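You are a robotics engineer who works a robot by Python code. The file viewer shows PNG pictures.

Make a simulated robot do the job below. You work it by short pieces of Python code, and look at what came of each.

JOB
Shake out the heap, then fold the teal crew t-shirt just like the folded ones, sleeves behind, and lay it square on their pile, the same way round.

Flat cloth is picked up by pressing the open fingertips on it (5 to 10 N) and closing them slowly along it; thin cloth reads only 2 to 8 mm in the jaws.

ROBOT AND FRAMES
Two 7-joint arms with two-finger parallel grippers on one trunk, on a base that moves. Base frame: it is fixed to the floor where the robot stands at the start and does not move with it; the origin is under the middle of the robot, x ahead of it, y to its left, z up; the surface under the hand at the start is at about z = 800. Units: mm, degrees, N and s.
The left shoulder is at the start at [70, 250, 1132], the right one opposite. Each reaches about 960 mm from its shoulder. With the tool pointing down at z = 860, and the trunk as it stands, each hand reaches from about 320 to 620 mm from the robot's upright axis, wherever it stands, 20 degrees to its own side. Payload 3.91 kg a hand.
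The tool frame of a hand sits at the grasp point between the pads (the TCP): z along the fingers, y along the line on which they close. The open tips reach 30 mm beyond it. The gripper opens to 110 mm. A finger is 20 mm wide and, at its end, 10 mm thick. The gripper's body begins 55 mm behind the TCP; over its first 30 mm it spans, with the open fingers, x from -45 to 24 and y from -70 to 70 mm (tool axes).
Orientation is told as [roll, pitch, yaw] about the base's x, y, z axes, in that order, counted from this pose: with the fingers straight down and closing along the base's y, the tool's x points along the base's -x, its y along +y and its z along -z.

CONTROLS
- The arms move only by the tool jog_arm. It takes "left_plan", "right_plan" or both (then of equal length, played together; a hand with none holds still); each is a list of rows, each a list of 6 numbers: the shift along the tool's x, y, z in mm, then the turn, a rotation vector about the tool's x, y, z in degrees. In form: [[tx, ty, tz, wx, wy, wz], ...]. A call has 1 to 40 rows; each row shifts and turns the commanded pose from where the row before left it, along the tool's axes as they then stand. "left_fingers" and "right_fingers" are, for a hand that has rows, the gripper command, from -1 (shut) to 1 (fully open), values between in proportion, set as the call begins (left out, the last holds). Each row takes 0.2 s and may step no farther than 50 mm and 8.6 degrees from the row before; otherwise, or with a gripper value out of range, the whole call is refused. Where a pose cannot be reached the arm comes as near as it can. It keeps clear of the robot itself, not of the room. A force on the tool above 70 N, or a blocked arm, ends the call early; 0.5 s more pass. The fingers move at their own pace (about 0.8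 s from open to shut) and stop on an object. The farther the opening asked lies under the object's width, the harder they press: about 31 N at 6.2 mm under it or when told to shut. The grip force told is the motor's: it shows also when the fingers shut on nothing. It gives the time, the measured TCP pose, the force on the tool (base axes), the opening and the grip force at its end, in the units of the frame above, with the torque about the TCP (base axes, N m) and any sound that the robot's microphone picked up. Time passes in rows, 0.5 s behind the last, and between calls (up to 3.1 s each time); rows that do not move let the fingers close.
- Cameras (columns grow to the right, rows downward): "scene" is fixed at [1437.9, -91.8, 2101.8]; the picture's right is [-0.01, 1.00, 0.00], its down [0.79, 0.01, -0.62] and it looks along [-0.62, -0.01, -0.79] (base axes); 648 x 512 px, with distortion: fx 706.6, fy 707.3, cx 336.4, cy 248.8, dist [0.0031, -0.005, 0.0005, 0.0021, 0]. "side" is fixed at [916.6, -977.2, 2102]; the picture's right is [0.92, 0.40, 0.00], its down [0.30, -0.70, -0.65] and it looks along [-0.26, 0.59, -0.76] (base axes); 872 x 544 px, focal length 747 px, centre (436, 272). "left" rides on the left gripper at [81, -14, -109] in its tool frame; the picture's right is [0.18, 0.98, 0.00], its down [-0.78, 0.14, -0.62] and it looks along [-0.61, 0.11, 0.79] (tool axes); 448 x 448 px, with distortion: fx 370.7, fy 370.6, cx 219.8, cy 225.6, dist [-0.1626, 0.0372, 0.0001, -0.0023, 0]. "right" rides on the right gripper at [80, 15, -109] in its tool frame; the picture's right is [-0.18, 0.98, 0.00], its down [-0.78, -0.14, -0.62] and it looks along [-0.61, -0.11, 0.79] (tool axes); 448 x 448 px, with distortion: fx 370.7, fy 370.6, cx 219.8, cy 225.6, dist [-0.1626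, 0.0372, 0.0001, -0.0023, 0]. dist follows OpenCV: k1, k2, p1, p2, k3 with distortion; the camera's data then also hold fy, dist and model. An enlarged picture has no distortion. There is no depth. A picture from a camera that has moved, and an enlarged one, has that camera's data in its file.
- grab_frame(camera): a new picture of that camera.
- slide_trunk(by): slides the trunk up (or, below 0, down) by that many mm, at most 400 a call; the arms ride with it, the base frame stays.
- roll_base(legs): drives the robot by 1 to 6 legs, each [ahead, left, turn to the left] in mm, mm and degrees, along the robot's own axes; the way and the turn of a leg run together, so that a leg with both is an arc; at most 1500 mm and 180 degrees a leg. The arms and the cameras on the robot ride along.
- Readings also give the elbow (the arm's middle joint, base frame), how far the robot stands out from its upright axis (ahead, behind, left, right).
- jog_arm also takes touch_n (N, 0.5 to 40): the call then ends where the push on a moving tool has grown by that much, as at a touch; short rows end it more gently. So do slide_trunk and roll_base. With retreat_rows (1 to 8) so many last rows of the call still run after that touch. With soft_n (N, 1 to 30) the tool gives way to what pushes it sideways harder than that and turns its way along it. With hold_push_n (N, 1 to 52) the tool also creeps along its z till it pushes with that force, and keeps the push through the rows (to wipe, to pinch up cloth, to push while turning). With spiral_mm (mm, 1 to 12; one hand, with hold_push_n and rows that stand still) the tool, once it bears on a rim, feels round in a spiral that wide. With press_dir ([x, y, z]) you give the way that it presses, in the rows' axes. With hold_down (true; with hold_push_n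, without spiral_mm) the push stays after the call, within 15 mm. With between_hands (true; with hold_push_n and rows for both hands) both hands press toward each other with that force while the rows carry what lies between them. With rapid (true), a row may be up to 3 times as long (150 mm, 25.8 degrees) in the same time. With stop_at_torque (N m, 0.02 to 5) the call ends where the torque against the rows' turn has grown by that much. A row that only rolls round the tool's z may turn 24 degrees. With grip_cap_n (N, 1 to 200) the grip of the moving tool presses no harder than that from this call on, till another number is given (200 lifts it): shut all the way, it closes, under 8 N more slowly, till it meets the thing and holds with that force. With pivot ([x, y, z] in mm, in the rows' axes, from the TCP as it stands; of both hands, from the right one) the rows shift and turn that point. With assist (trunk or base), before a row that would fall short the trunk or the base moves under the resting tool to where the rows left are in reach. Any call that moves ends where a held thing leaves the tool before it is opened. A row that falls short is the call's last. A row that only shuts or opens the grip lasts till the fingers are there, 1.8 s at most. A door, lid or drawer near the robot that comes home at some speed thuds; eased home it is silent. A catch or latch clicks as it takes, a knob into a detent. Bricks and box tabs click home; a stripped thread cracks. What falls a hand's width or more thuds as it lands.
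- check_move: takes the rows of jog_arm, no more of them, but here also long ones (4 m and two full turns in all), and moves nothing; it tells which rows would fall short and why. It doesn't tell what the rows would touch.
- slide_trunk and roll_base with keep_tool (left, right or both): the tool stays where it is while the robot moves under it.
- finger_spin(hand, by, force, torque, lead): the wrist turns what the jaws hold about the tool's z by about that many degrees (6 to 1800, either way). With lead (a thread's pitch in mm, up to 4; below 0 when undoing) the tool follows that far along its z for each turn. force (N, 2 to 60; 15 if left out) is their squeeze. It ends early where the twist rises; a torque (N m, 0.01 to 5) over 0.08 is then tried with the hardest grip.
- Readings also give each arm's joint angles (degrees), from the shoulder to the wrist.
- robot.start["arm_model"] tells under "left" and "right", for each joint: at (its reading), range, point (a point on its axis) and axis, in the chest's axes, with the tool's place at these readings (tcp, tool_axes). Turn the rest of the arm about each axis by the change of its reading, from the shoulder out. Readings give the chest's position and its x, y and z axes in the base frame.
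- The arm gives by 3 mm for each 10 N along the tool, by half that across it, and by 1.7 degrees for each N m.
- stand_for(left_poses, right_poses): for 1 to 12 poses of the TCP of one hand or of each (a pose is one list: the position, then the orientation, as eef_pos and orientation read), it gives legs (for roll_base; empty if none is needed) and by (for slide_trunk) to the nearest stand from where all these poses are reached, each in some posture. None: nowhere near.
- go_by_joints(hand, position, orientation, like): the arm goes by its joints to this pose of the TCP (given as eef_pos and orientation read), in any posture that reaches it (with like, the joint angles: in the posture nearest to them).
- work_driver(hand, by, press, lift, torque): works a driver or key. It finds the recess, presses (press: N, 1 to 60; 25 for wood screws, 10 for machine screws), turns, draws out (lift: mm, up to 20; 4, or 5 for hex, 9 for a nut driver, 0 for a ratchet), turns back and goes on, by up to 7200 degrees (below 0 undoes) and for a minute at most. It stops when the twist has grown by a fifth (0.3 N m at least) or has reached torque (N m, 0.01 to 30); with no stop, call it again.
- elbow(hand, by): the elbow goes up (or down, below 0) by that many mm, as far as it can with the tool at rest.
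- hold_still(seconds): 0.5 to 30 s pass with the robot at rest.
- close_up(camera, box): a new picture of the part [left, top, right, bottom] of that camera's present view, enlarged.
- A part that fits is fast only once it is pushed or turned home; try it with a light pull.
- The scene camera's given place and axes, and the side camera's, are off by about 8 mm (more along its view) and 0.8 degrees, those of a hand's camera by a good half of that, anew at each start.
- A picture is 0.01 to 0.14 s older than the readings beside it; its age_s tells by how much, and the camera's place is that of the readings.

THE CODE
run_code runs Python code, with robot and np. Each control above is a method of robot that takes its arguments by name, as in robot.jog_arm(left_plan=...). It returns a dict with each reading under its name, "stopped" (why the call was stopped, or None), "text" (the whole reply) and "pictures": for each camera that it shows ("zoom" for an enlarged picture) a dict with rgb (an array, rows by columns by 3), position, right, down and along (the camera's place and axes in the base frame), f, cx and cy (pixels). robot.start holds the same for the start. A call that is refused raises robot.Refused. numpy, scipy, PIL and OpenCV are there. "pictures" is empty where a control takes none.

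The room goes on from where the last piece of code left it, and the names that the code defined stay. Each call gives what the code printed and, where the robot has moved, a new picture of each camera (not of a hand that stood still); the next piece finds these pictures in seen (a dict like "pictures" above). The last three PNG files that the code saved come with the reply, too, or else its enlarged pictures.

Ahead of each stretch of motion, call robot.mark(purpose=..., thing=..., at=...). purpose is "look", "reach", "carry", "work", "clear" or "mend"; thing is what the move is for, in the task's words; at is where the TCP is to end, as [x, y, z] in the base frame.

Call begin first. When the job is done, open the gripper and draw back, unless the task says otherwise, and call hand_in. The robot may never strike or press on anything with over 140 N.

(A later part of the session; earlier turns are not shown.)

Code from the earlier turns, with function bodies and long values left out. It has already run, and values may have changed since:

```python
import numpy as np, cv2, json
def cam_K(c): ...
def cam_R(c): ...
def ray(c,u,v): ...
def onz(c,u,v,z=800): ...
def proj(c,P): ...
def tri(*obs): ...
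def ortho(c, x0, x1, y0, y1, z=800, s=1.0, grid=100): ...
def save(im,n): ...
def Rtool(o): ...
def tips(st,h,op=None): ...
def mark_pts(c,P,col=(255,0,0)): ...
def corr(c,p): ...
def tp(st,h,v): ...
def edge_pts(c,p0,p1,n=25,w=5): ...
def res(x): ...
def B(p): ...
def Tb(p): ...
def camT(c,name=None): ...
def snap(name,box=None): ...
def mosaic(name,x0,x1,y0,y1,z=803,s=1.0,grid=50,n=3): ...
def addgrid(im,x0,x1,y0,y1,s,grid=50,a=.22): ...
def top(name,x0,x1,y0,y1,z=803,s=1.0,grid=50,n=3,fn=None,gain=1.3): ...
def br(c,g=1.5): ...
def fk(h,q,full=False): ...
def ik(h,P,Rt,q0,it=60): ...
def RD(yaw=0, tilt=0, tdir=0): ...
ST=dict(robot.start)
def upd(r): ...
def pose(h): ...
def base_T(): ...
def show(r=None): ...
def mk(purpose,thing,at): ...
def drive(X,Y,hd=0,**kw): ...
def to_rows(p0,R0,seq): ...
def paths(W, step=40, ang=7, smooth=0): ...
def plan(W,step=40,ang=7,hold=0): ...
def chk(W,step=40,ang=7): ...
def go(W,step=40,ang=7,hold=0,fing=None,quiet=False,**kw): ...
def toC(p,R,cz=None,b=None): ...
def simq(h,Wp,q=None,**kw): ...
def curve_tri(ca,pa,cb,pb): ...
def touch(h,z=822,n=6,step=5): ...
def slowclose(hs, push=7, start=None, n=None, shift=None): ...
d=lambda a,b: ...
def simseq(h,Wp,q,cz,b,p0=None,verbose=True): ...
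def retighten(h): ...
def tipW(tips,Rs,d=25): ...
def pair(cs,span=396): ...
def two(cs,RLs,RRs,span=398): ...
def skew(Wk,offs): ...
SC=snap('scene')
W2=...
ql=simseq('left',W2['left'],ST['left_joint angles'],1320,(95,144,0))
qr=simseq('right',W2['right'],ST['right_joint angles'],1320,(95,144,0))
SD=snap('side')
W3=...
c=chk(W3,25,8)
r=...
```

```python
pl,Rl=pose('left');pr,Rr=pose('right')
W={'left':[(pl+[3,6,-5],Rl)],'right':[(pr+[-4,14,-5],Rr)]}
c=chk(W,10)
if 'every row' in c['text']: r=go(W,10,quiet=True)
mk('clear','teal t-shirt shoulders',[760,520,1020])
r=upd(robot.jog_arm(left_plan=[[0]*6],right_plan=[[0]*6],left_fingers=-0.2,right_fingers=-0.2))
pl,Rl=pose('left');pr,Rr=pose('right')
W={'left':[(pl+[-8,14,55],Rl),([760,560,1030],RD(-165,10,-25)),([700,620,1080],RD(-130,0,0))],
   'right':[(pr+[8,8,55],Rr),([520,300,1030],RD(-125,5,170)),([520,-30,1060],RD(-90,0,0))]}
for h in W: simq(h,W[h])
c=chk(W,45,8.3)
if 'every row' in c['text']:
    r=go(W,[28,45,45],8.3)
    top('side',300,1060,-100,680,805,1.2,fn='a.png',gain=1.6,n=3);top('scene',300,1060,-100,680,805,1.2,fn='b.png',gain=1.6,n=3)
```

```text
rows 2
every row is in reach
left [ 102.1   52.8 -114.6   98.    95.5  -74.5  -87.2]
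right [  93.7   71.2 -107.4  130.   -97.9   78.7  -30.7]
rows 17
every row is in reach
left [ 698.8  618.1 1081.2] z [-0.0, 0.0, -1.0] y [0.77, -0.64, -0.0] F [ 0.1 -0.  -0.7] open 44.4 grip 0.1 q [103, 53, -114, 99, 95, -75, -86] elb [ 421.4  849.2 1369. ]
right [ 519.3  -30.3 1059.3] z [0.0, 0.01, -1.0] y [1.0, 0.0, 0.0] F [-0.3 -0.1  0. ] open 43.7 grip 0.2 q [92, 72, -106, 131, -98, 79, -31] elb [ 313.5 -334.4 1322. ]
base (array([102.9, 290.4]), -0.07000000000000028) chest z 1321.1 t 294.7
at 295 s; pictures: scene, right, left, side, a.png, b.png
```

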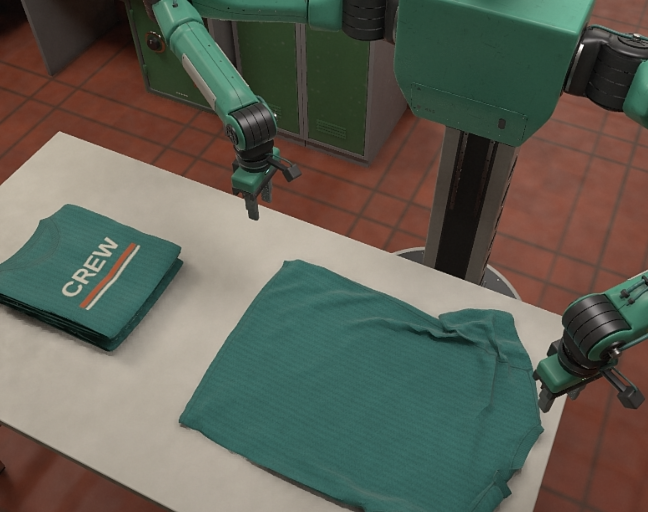

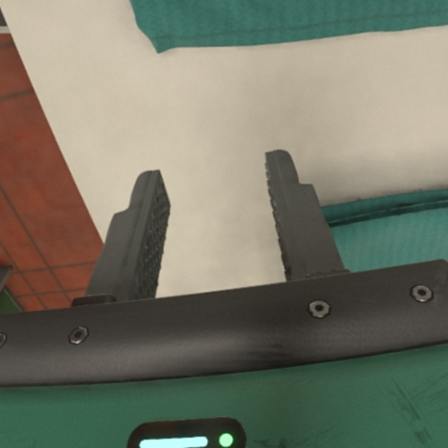

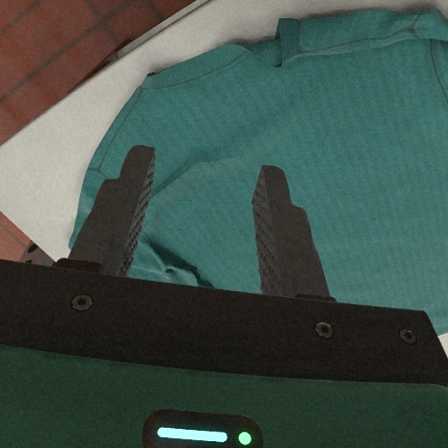

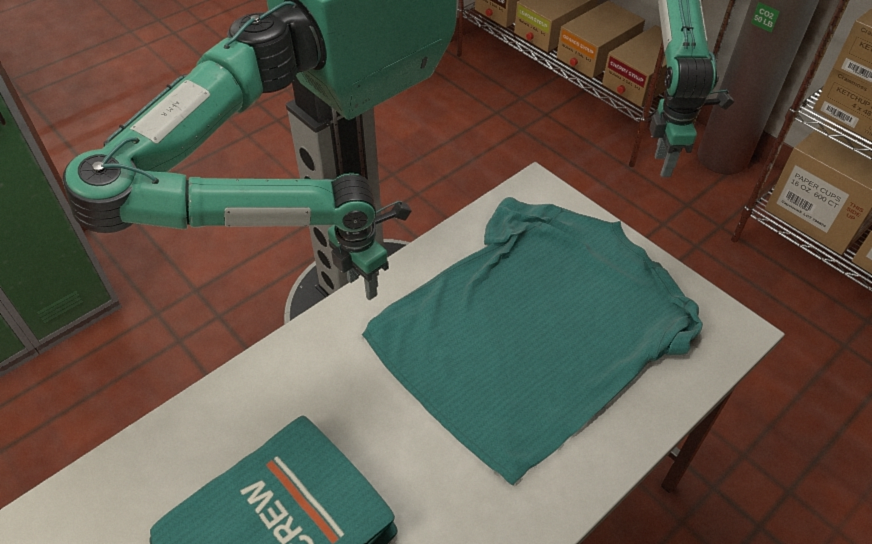

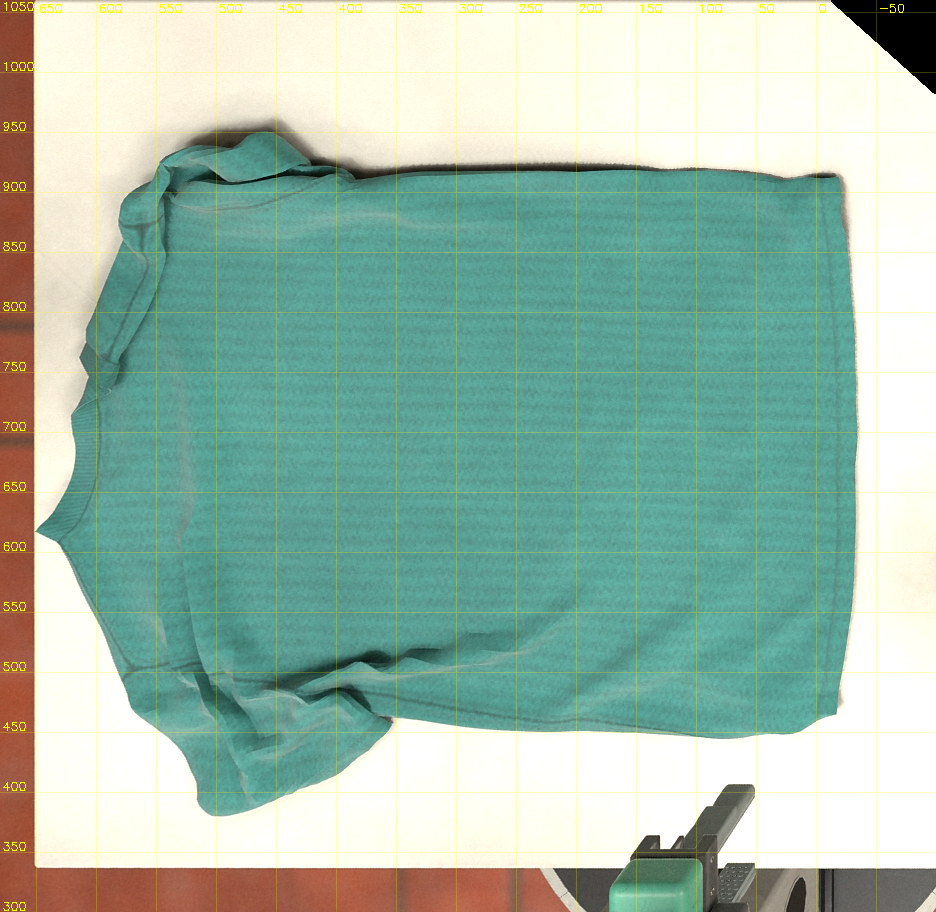

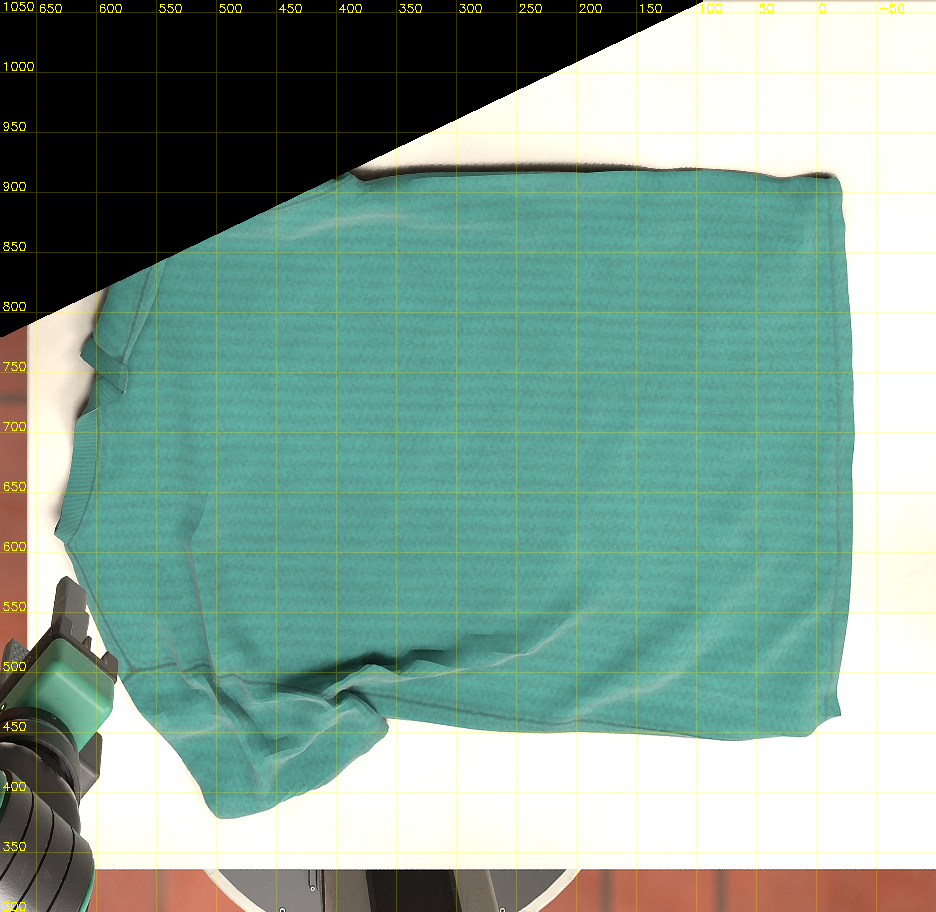

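```python
A1=snap('side',[625,250,735,370]);A2=snap('side',[470,180,590,270]);A3=snap('left',[230,0,448,130])
save(br(A1,2.0),'a.png');save(br(A2,2.0),'b.png');save(br(A3,1.8),'c.png')
```

```text
at 295 s; pictures: a.png, b.png, c.png
```

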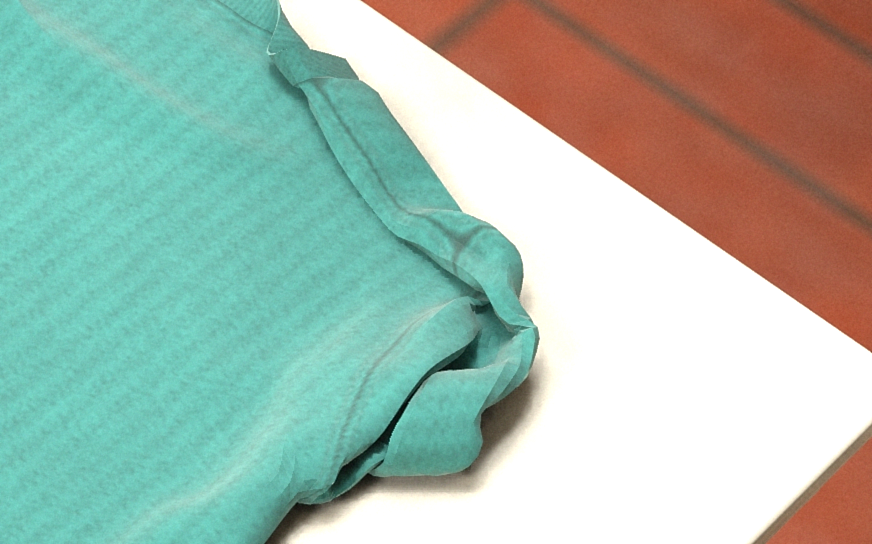

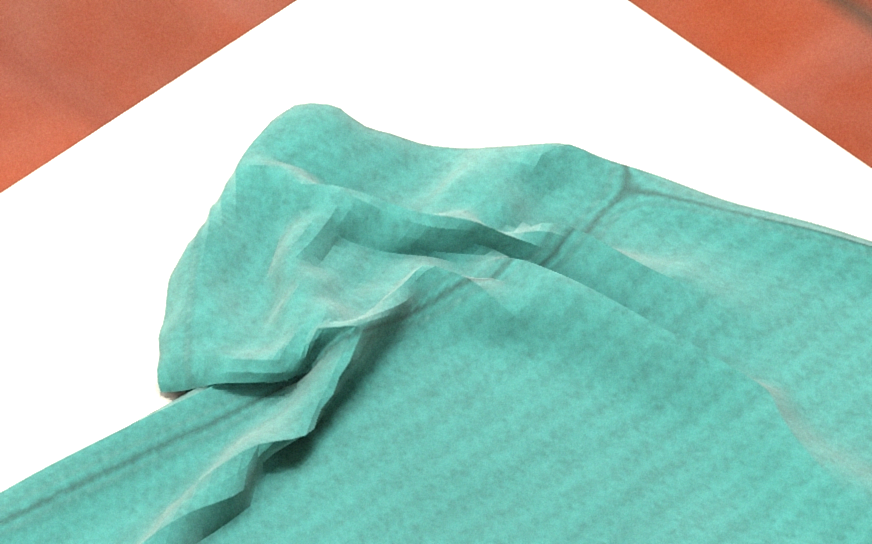

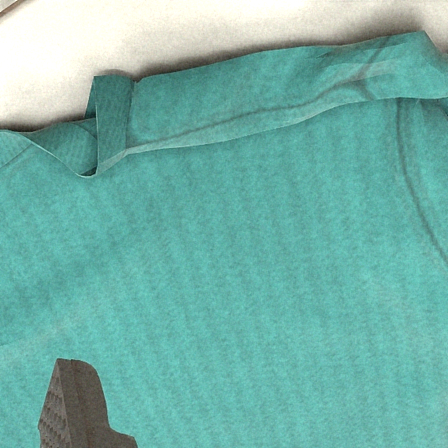

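```python
print('neck pt',tri((A1,272,52),(A3,95,176)),'collar',tri((A1,345,60),(A3,96,77)),'junction',tri((A1,462,245),(A3,368,75)))
Rs=RD(-110,25,70)
W={'left':tipW([[790,530,850],[794,541,806]],[Rs,Rs],30)}
W2={'left':tipW([[826,632,806],[830,642,850]],[Rs,Rs],30)}
simq('left',W['left']+W2['left'])
c=chk({'left':W['left']+W2['left']},42)
if 'every row' in c['text']:
    mk('work','teal t-shirt: smooth the far shoulder',W2['left'][0][0])
    r=go(W,[42,15],fing={'left':62},hold=1)
    a=snap('left');save(br(a,1.7),'a.png')
```

```text
neck pt (array([743.9, 579.2, 819.1]), [3.1, 3.1]) collar (array([764.3, 617.8, 801.3]), [2.7, 2.7]) junction (array([878.9, 554.6, 815.7]), [3.8, 3.8])
left [  82.1   26.4 -123.6   61.5   75.3  -63.2  -62.5]
rows 13
every row is in reach
left [790.6 529.7 833.3] z [0.15, 0.4, -0.91] y [0.94, -0.34, 0.0] F [-0.4  0.1  0.8] open 62.3 grip 0.1 q [79, 19, -123, 65, 71, -66, -50] elb [ 544.3  656.1 1234. ]
right [ 519.3  -30.9 1059. ] z [0.0, 0.01, -1.0] y [1.0, 0.0, 0.0] F [-0.2 -0.3  0. ] open 43.7 grip 0.0 q [93, 72, -106, 131, -98, 79, -30] elb [ 313.8 -334.6 1323. ]
base (array([102.9, 290.4]), -0.07000000000000028) chest z 1319.6 t 297.8
at 298 s; pictures: scene, left, side, a.png
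```

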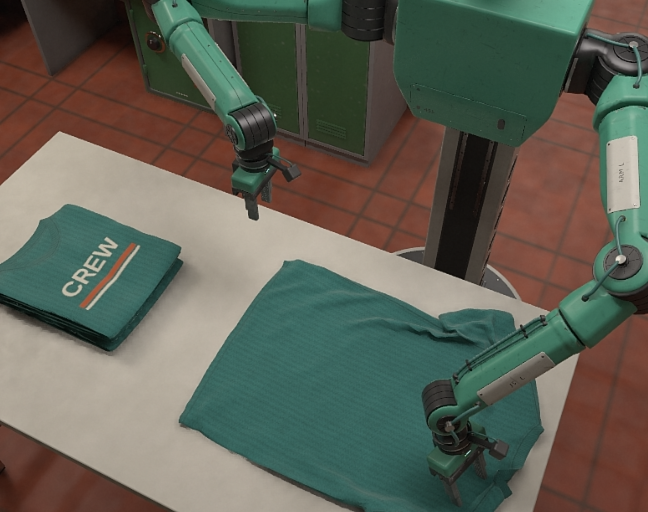

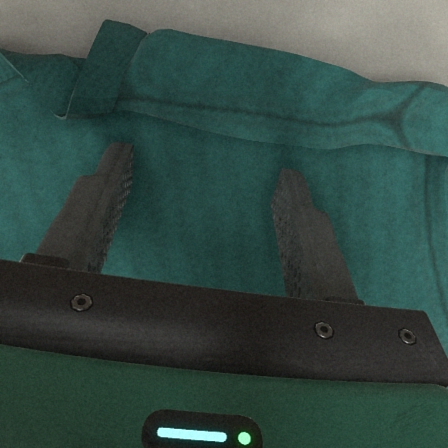

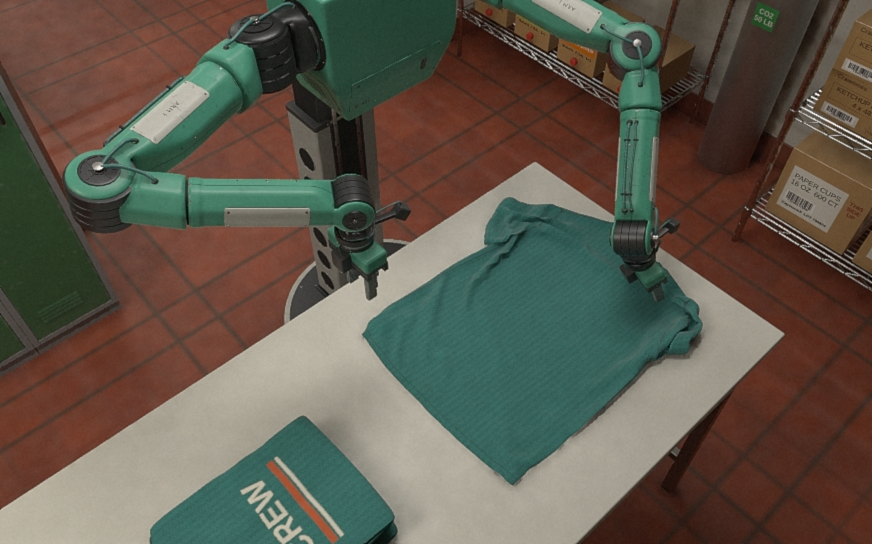

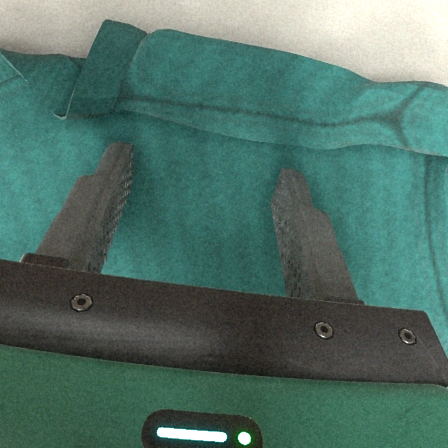

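```python
W2={'left':tipW([[797,550,808.5],[808,582,809.5],[825,630,811],[828,640,860]],[Rs]*4,30)}
r=go(W2,[10,14,16,25],hold=1)
A1=snap('side',[600,220,740,370]);save(br(A1,2.0),'a.png')
```

```text
left [824.1 628.5 887.3] z [0.14, 0.4, -0.91] y [0.94, -0.34, 0.0] F [ 0.  -0.1 -0.8] open 62.3 grip 0.1 q [83, 28, -122, 64, 74, -65, -61] elb [ 528.1  713.4 1266.1]
right [ 519.4  -30.6 1059. ] z [0.0, 0.01, -1.0] y [1.0, 0.0, 0.0] F [-0.3 -0.3  0.3] open 43.7 grip 0.1 q [93, 72, -106, 131, -98, 79, -30] elb [ 313.6 -334.5 1322.1]
base (array([102.9, 290.4]), -0.07000000000000028) chest z 1319.3 t 300.6
at 301 s; pictures: scene, left, side, a.png
```

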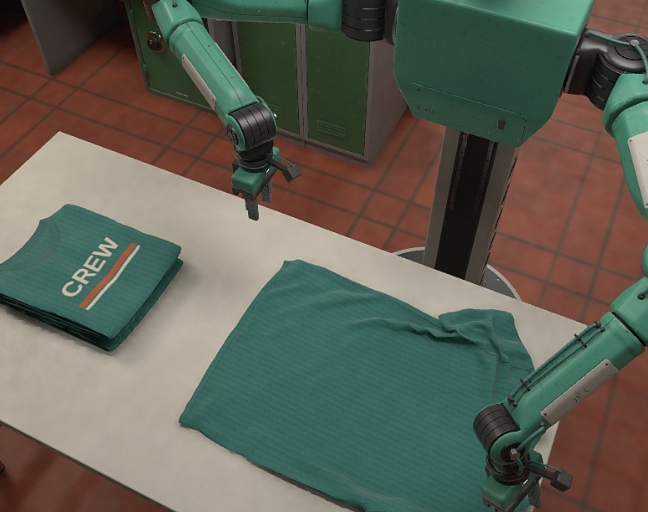

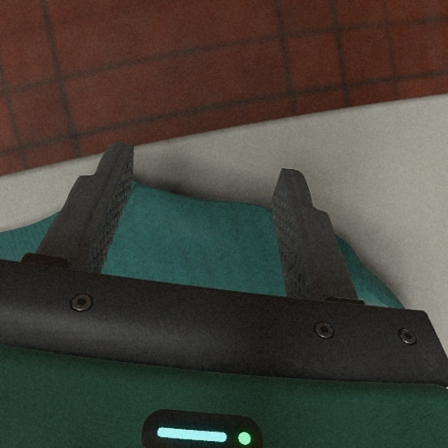

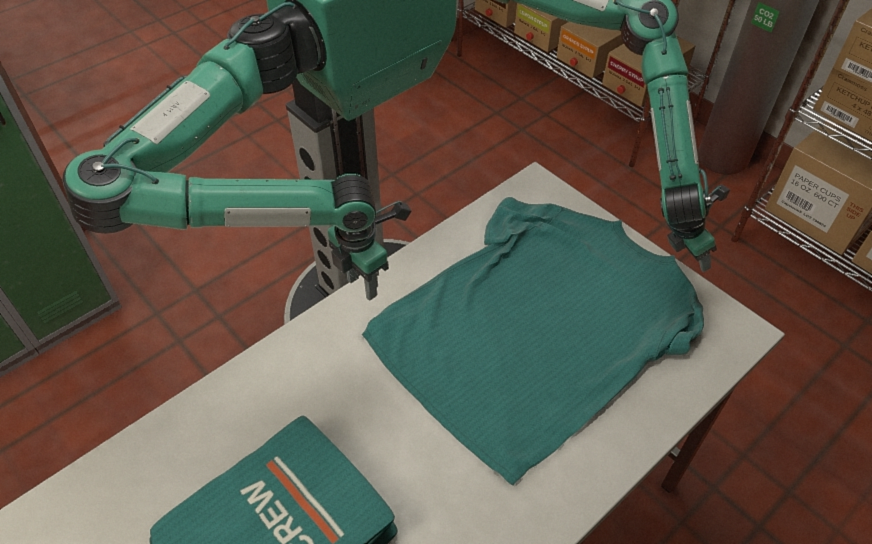

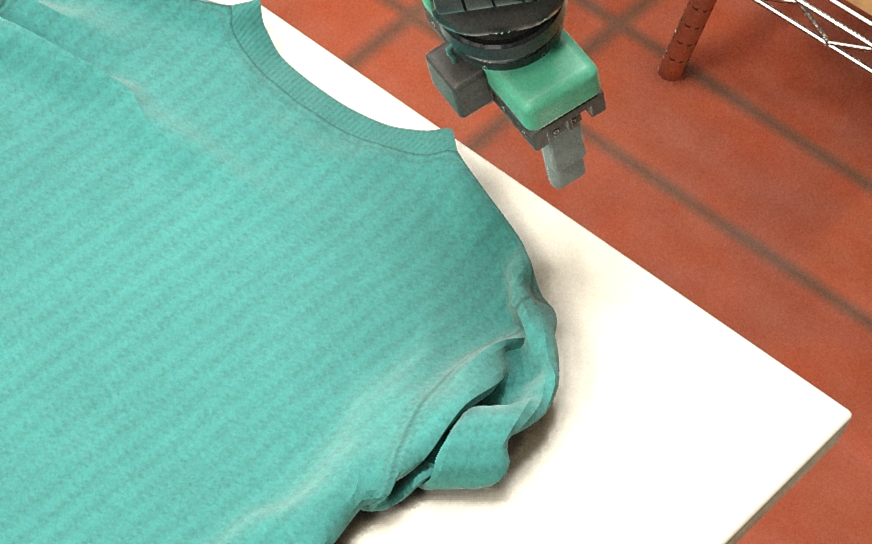

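```python
mk('reach','teal t-shirt far sleeve and hem corner',[940,460,835])
r=drive(195,245,0);show(r)
RR=RD(-90,7,180);RL=RD(-90,3,180)
W={'left':[([925,500,925],RD(-98,12,60)),([935,462,925],RD(-90,0,0))],'right':[([800,-20,980],RD(-90,3,180)),([903,18,885],RR)]}
for h in W: simq(h,W[h])
c=chk({'left':W['left']+[([940,460,828],RL)],'right':W['right']+[([902,18,828],RR)]},42)
if 'every row' in c['text']:
    r=go(W,42,fing={'left':52,'right':52},hold=1)
    a=snap('left',[110,0,350,240]);save(br(a,1.9),'a.png')
```

```text
left [913.9 585.4 889.1] z [0.15, 0.4, -0.91] y [0.94, -0.34, 0.0] F [ 0.1  0.3 -0.5] open 62.3 grip 0.1 q [83, 28, -122, 65, 74, -65, -61] elb [ 620.7  670.  1267. ]
right [ 608.7  -74.3 1061.5] z [0.01, 0.0, -1.0] y [1.0, 0.0, 0.01] F [-0.2 -0.1  0.1] open 43.7 grip 0.0 q [93, 72, -106, 131, -98, 79, -30] elb [ 406.1 -379.9 1323.1]
base (array([195.9, 244.9]), 0.23000000000000043) chest z 1319.4 t 301.9
left [  80.3   22.2 -107.1   54.7   94.7  -68.1  -57.3]
right [  75.5   23.5 -104.3   53.8  -85.1   72.1  -59.4]
rows 13
every row is in reach
left [937.8 460.2 923.5] z [-0.0, -0.0, -1.0] y [1.0, 0.0, -0.0] F [ 0.1 -0.2 -0.6] open 52.2 grip 0.2 q [80, 23, -106, 56, 94, -68, -57] elb [ 634.2  633.3 1250.9]
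right [905.8  16.7 883. ] z [-0.13, 0.0, -0.99] y [0.99, -0.0, -0.13] F [-0.1 -0.   0.3] open 51.8 grip 0.0 q [75, 24, -103, 54, -86, 73, -59] elb [ 625.9 -146.6 1220.9]
base (array([196.1, 244.9]), 0.23000000000000043) chest z 1319.5 t 304.6
at 305 s; pictures: scene, right, left, side, a.png
```

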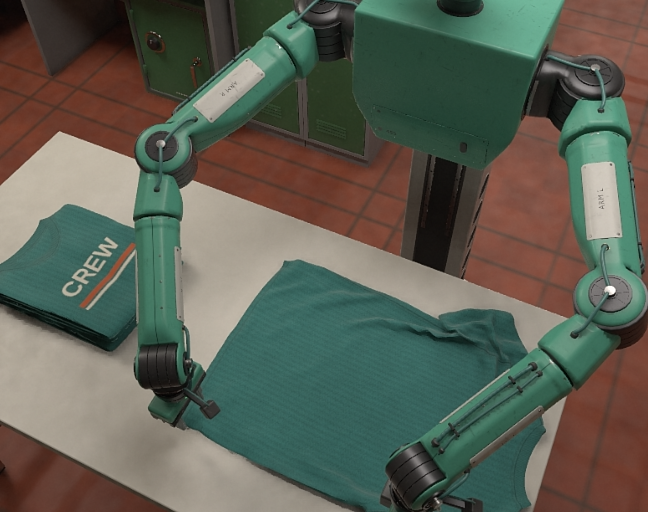

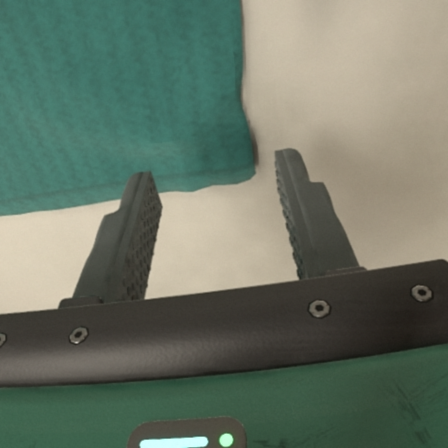

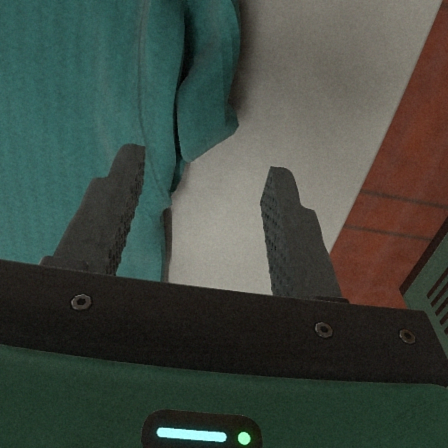

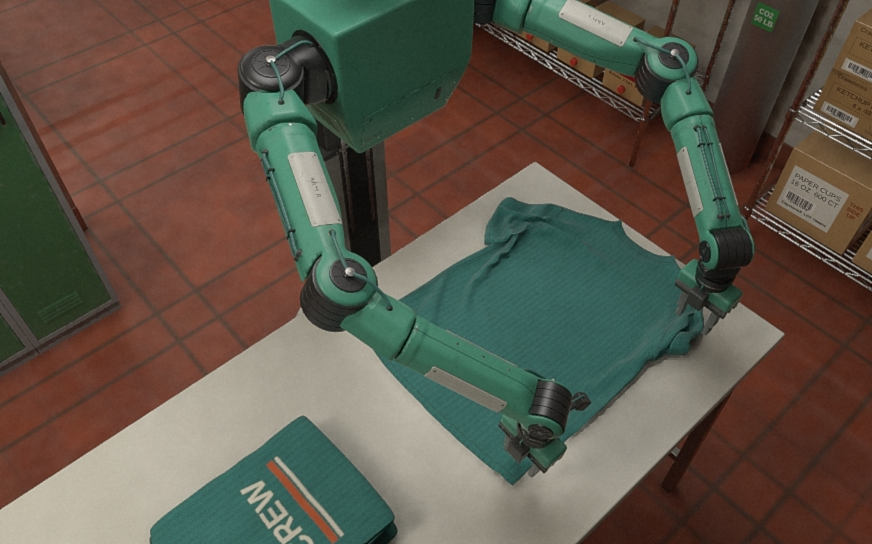

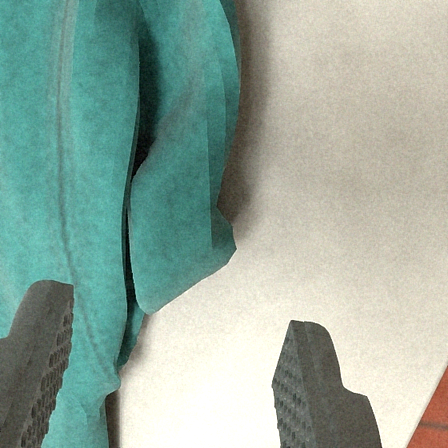

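```python
A1=snap('side',[655,310,715,365]);save(br(A1,2.0),'b.png')
A0=camT(seen['side'],'side')
for uv in ((235,255),(145,315),(130,180),(218,208),(238,80),(128,300),(138,100)):
    print(uv,[onz(a,*uv,z).round().tolist() for z in (805,820,835)])
b=camT(seen['right']);print('hem corner',onz(b,255,176,804),onz(b,243,100,804),onz(b,243,20,804),onz(b,165,192,804))
```

```text
(235, 255) [[954.0, 448.0, 805.0], [952.0, 454.0, 820.0], [950.0, 460.0, 835.0]]
(145, 315) [[924.0, 416.0, 805.0], [924.0, 425.0, 820.0], [924.0, 433.0, 835.0]]
(130, 180) [[912.0, 468.0, 805.0], [913.0, 473.0, 820.0], [914.0, 478.0, 835.0]]
(218, 208) [[944.0, 464.0, 805.0], [943.0, 469.0, 820.0], [942.0, 474.0, 835.0]]
(238, 80) [[943.0, 506.0, 805.0], [942.0, 508.0, 820.0], [940.0, 510.0, 835.0]]
(128, 300) [[917.0, 422.0, 805.0], [917.0, 430.0, 820.0], [918.0, 438.0, 835.0]]
(138, 100) [[912.0, 494.0, 805.0], [913.0, 497.0, 820.0], [914.0, 500.0, 835.0]]
hem corner [910.9 -13.9 804. ] [910.6  32.1 804. ] [916.6  70.7 804. ] [854.  -19.4 804. ]
at 305 s; pictures: b.png
```

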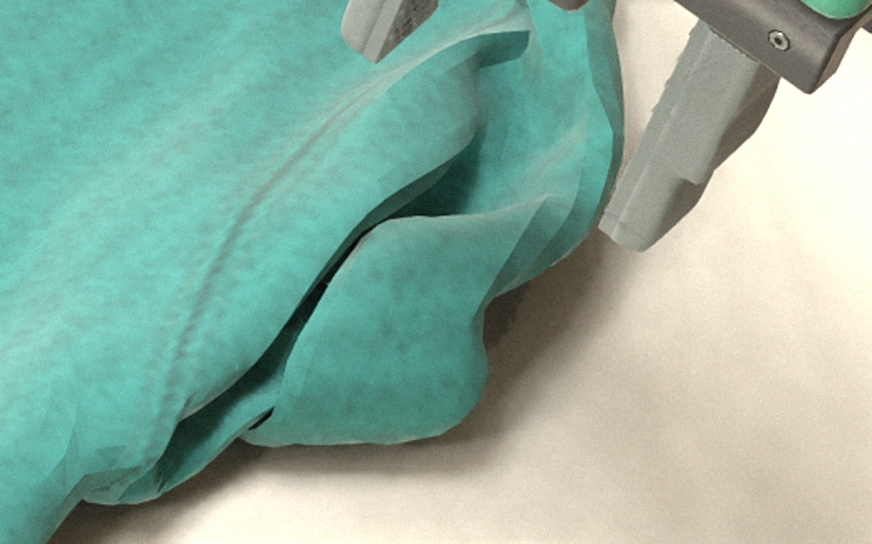

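```python
print(tri((a,135,172),(A1,385,222)),tri((a,145,315),(A1,245,438)),tri((a,235,255),(A1,465,420)),tri((a,218,208),(A1,487,305)))
curve_tri(a,[(130,200),(133,260),(140,300)],A1,[(385,222),(330,280),(295,350),(272,412)])
curve_tri(a,[(135,130),(127,200),(127,290)],A1,[(478,120),(440,170),(350,235),(290,310),(240,375),(180,418)])
```

```text
(array([914.3, 476.4, 821.9]), [0.1, 0.1]) (array([924.4, 418.9, 809.5]), [0.4, 0.4]) (array([953.5, 452.2, 815.6]), [0.6, 0.6]) (array([942.5, 471.3, 826.6]), [0.1, 0.1])
(130, 200) (array([913.6, 465. , 815.9]), [0.0, 0.0])
(133, 260) (array([917.6, 450.4, 830.8]), [0.0, 0.0])
(140, 300) (array([922. , 446.7, 850.9]), [0.0, 0.0])
(135, 130) (array([913. , 488.8, 821.5]), [0.0, 0.0])
(127, 200) (array([913.3, 469. , 827.7]), [0.0, 0.0])
(127, 290) (array([917.1, 442.9, 838.4]), [0.0, 0.0])
at 305 s; pictures: none, as the robot has not moved
```

```python
RL=RD(-90,4,180)
r=go({'left':[([941,457,870],RL),([941,457,836],RL)],'right':[([897,15,855],RR),([897,15,842],RR)]},[28,14],fing={'left':44},quiet=True)
r=upd(robot.jog_arm(right_plan=[[0]*6]*4,hold_push_n=7));show(r)
a=snap('left');b=snap('right');save(np.hstack([br(a,1.7),br(b,1.5)]),'a.png')
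```

```text
left [941.  457.6 836.5] z [-0.07, 0.0, -1.0] y [1.0, 0.0, -0.07] F [ 0.4 -0.1  0.6] open 44.4 grip 0.0 q [71, 14, -105, 35, 96, -68, -68] elb [ 635.2  569.  1189.2]
right [897.2  14.6 835.8] z [-0.11, 0.0, -0.99] y [0.99, -0.0, -0.11] F [-2.5  0.1  7.3] open 51.3 grip 0.1 q [71, 22, -104, 51, -87, 68, -60] elb [ 620.5 -138.1 1195.1]
base (array([196.1, 244.9]), 0.23000000000000043) chest z 1319.8 t 307.5
at 308 s; pictures: scene, right, left, side, a.png
```

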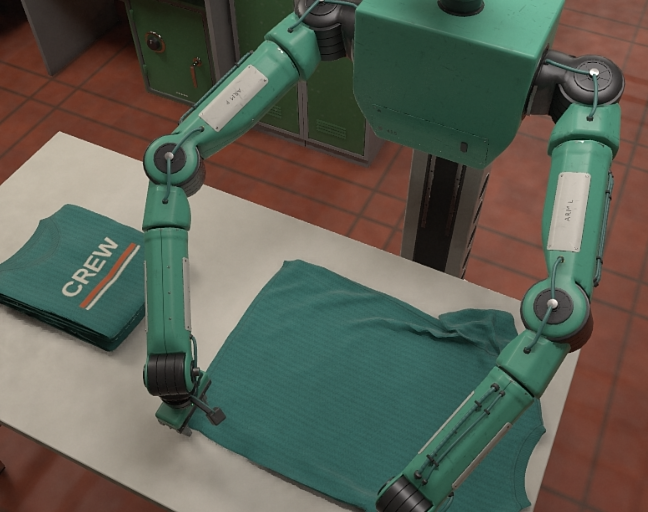

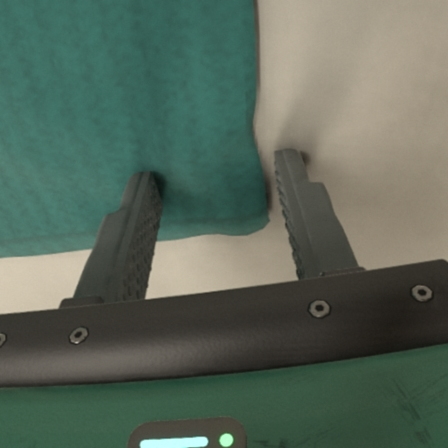

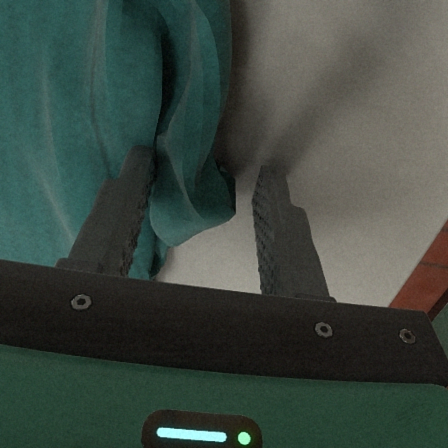

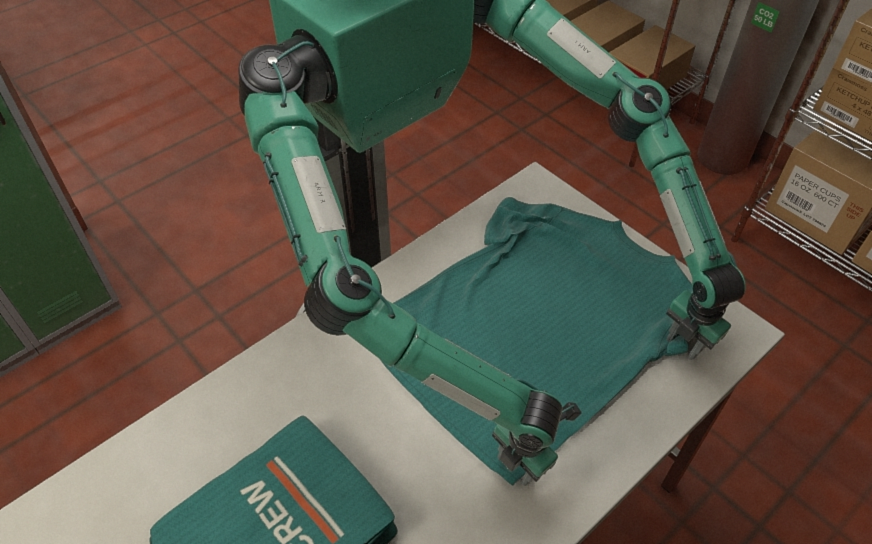

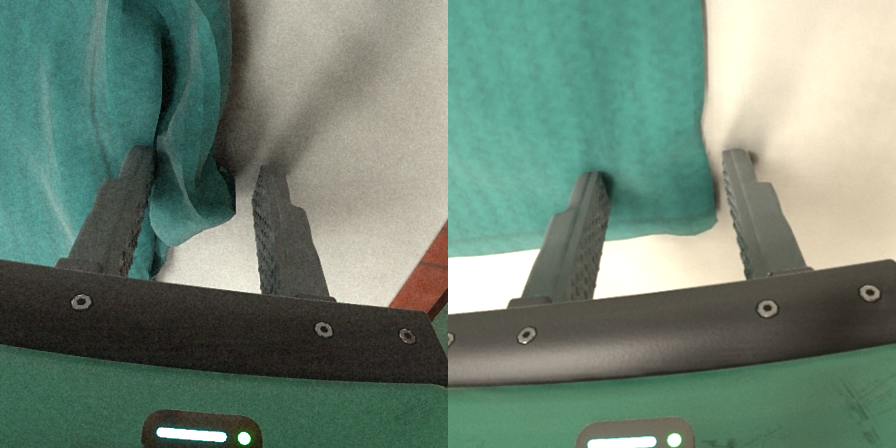

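```python
t0=ST['clock']
r=upd(robot.jog_arm(left_plan=[[0]*6]*2,right_plan=[[0]*6]*2,left_fingers=-1,right_fingers=-1));show(r)
a=snap('left',[110,60,330,280]);b=snap('right',[110,60,330,280]);save(np.hstack([br(a,1.8),br(b,1.5)]),'a.png')
```

```text
left [941.5 457.6 836.9] z [-0.07, 0.0, -1.0] y [1.0, 0.0, -0.07] F [-1.2  0.1  2.8] open 5.5 grip 31.1 q [71, 13, -105, 35, 97, -68, -68] elb [ 635.6  568.1 1188.8]
right [897.   14.4 834.1] z [-0.12, 0.0, -0.99] y [0.99, -0.0, -0.12] F [ 0.5 -0.2  4.1] open 3.9 grip 6.6 q [71, 22, -104, 50, -87, 69, -61] elb [ 621.  -136.9 1193.9]
base (array([196.1, 244.9]), 0.23000000000000043) chest z 1319.7 t 312.9
at 313 s; pictures: scene, right, left, side, a.png
```

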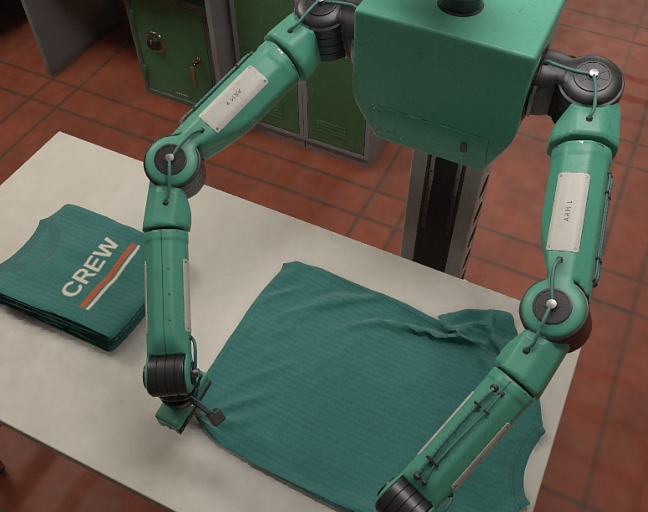

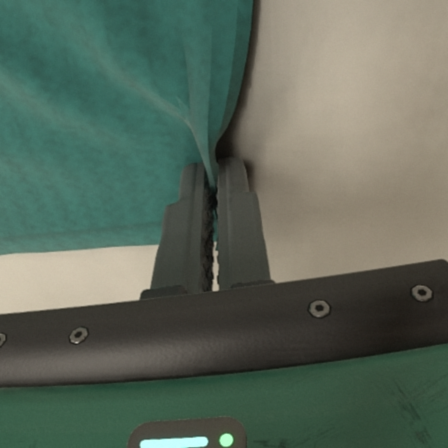

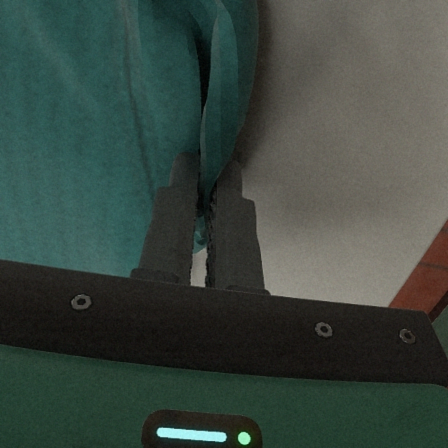

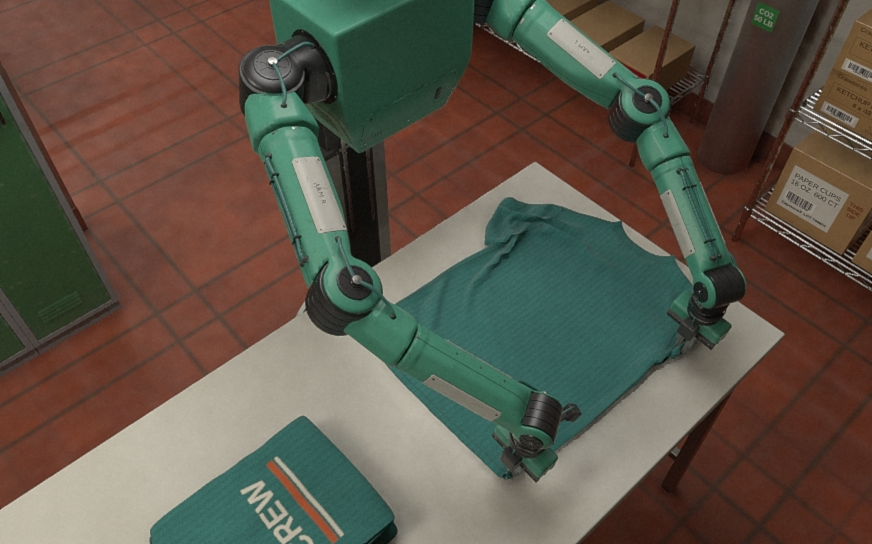

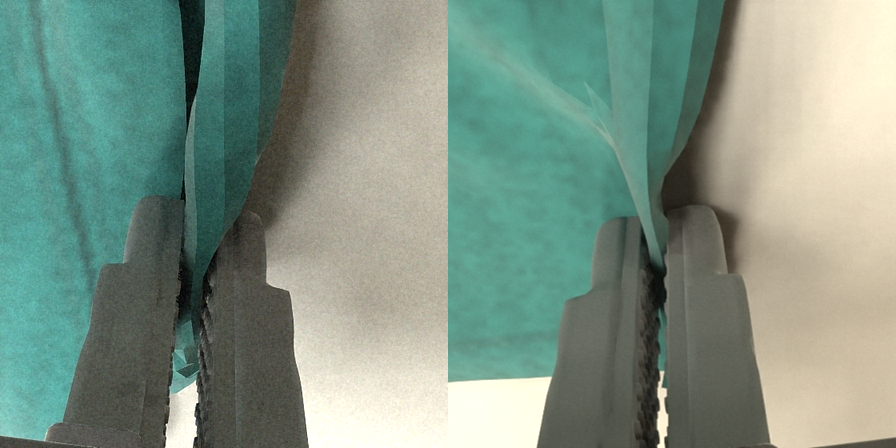

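```python
W={'left':tipW([[965,462,850],[1005,472,862]],[RD(-95,12,0),RD(-100,26,0)],30)}
simq('left',W['left'])
c=chk(W,18)
if 'every row' in c['text']:
    mk('work','teal t-shirt: fold the far side and sleeve in',W['left'][1][0])
    r=go(W,18,hold=1)
    top('side',300,1060,-100,680,805,1.2,fn='a.png',gain=1.6,n=3)
    A1=snap('side',[610,260,760,390]);save(br(A1,2.0),'b.png')
```

```text
left [  77.7   23.4 -111.9   57.1   73.3  -41.8  -51.9]
rows 6
every row is in reach
left [990.4 472.2 887.8] z [0.45, -0.0, -0.9] y [0.88, -0.18, 0.44] F [-0.4 -0.7 -1. ] open 5.1 grip 31.3 q [78, 25, -112, 60, 71, -41, -50] elb [ 625.6  647.2 1238. ]
right [897.1  14.7 834.1] z [-0.12, 0.0, -0.99] y [0.99, -0.0, -0.12] F [ 0.2 -0.4  4.4] open 3.9 grip 6.3 q [71, 22, -104, 50, -87, 69, -61] elb [ 621.  -136.9 1193.9]
base (array([196.1, 244.9]), 0.23000000000000043) chest z 1320.1 t 314.5
at 315 s; pictures: scene, left, side, a.png, b.png
```

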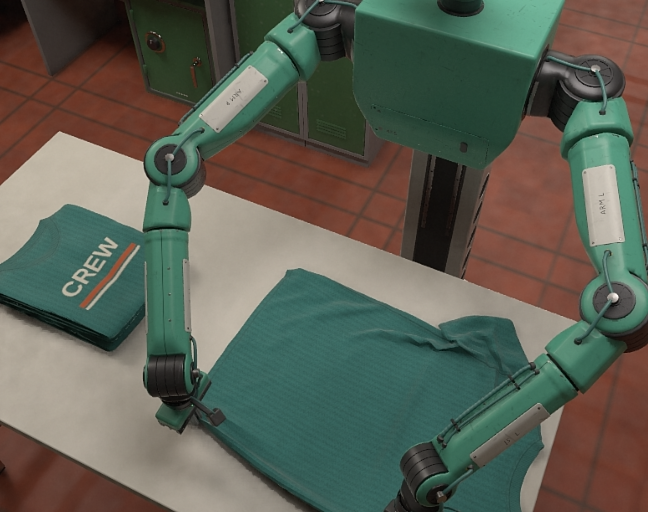

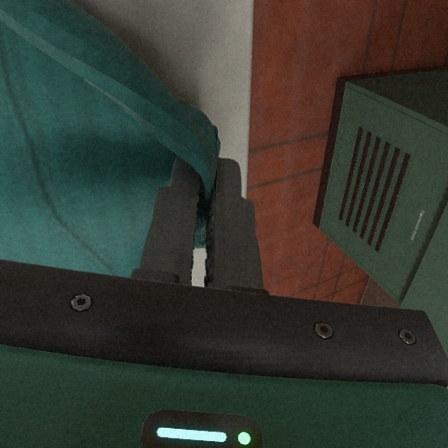

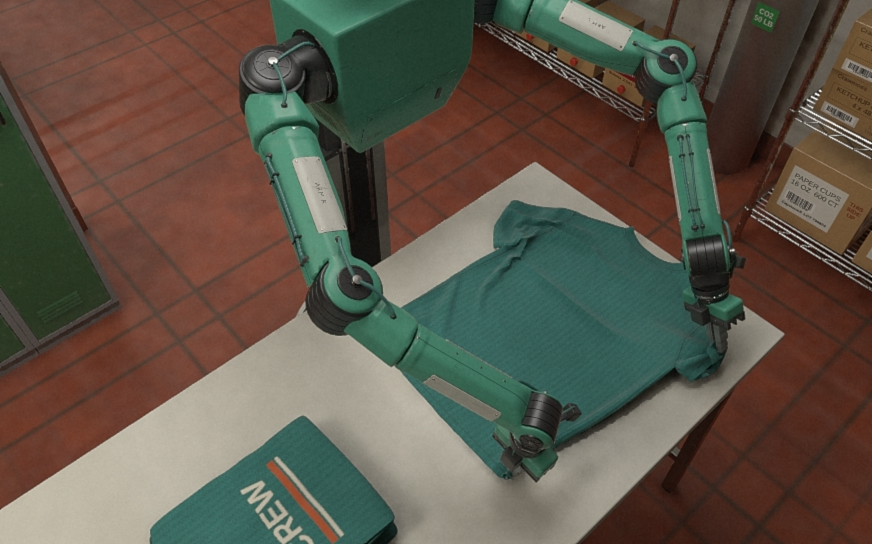

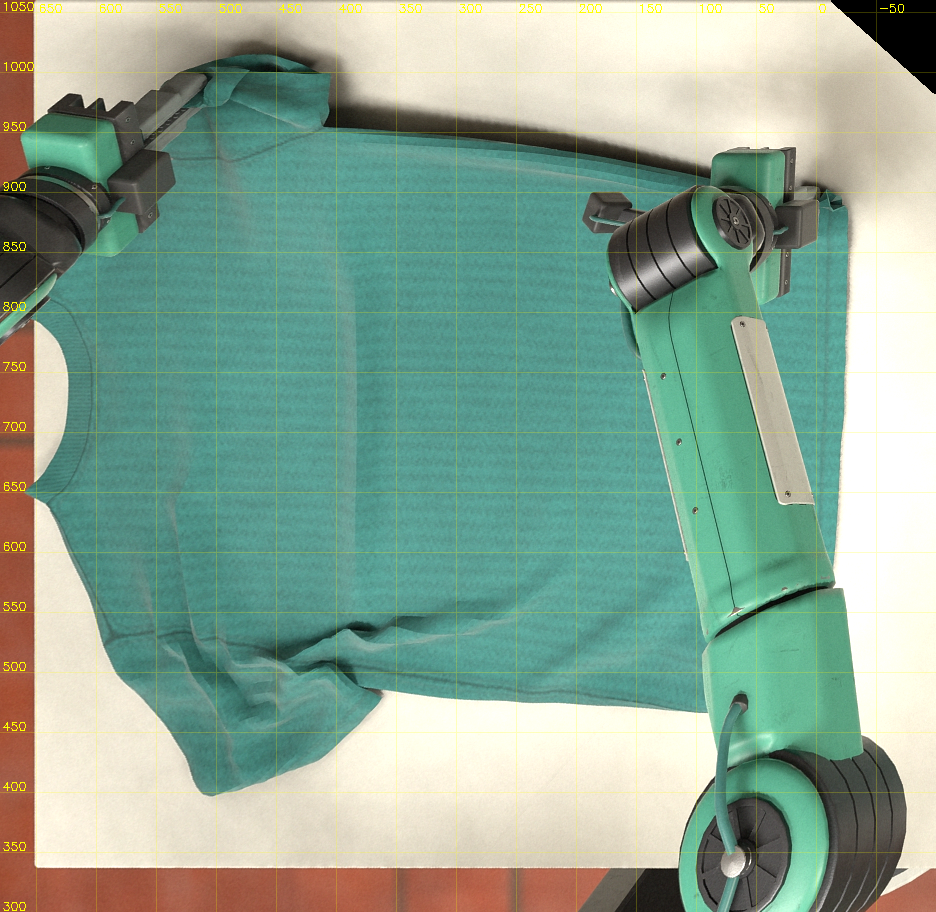

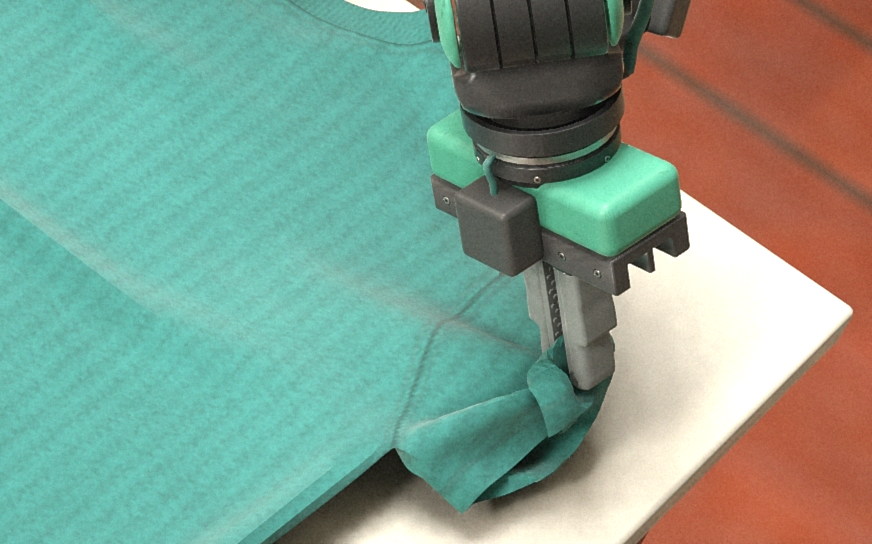

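```python
print(pose('left')[0],pose('right')[0],base_T())
top('side',330,1100,-150,720,802,1.2,fn='t1.png')
c=snap('side'); save(br(c,1.6),'s.png')
```

```text
[990.4 472.2 887.8] [897.1  14.7 834.1] (array([196.1, 244.9]), 0.23000000000000043)
at 315 s; pictures: t1.png, s.png
```

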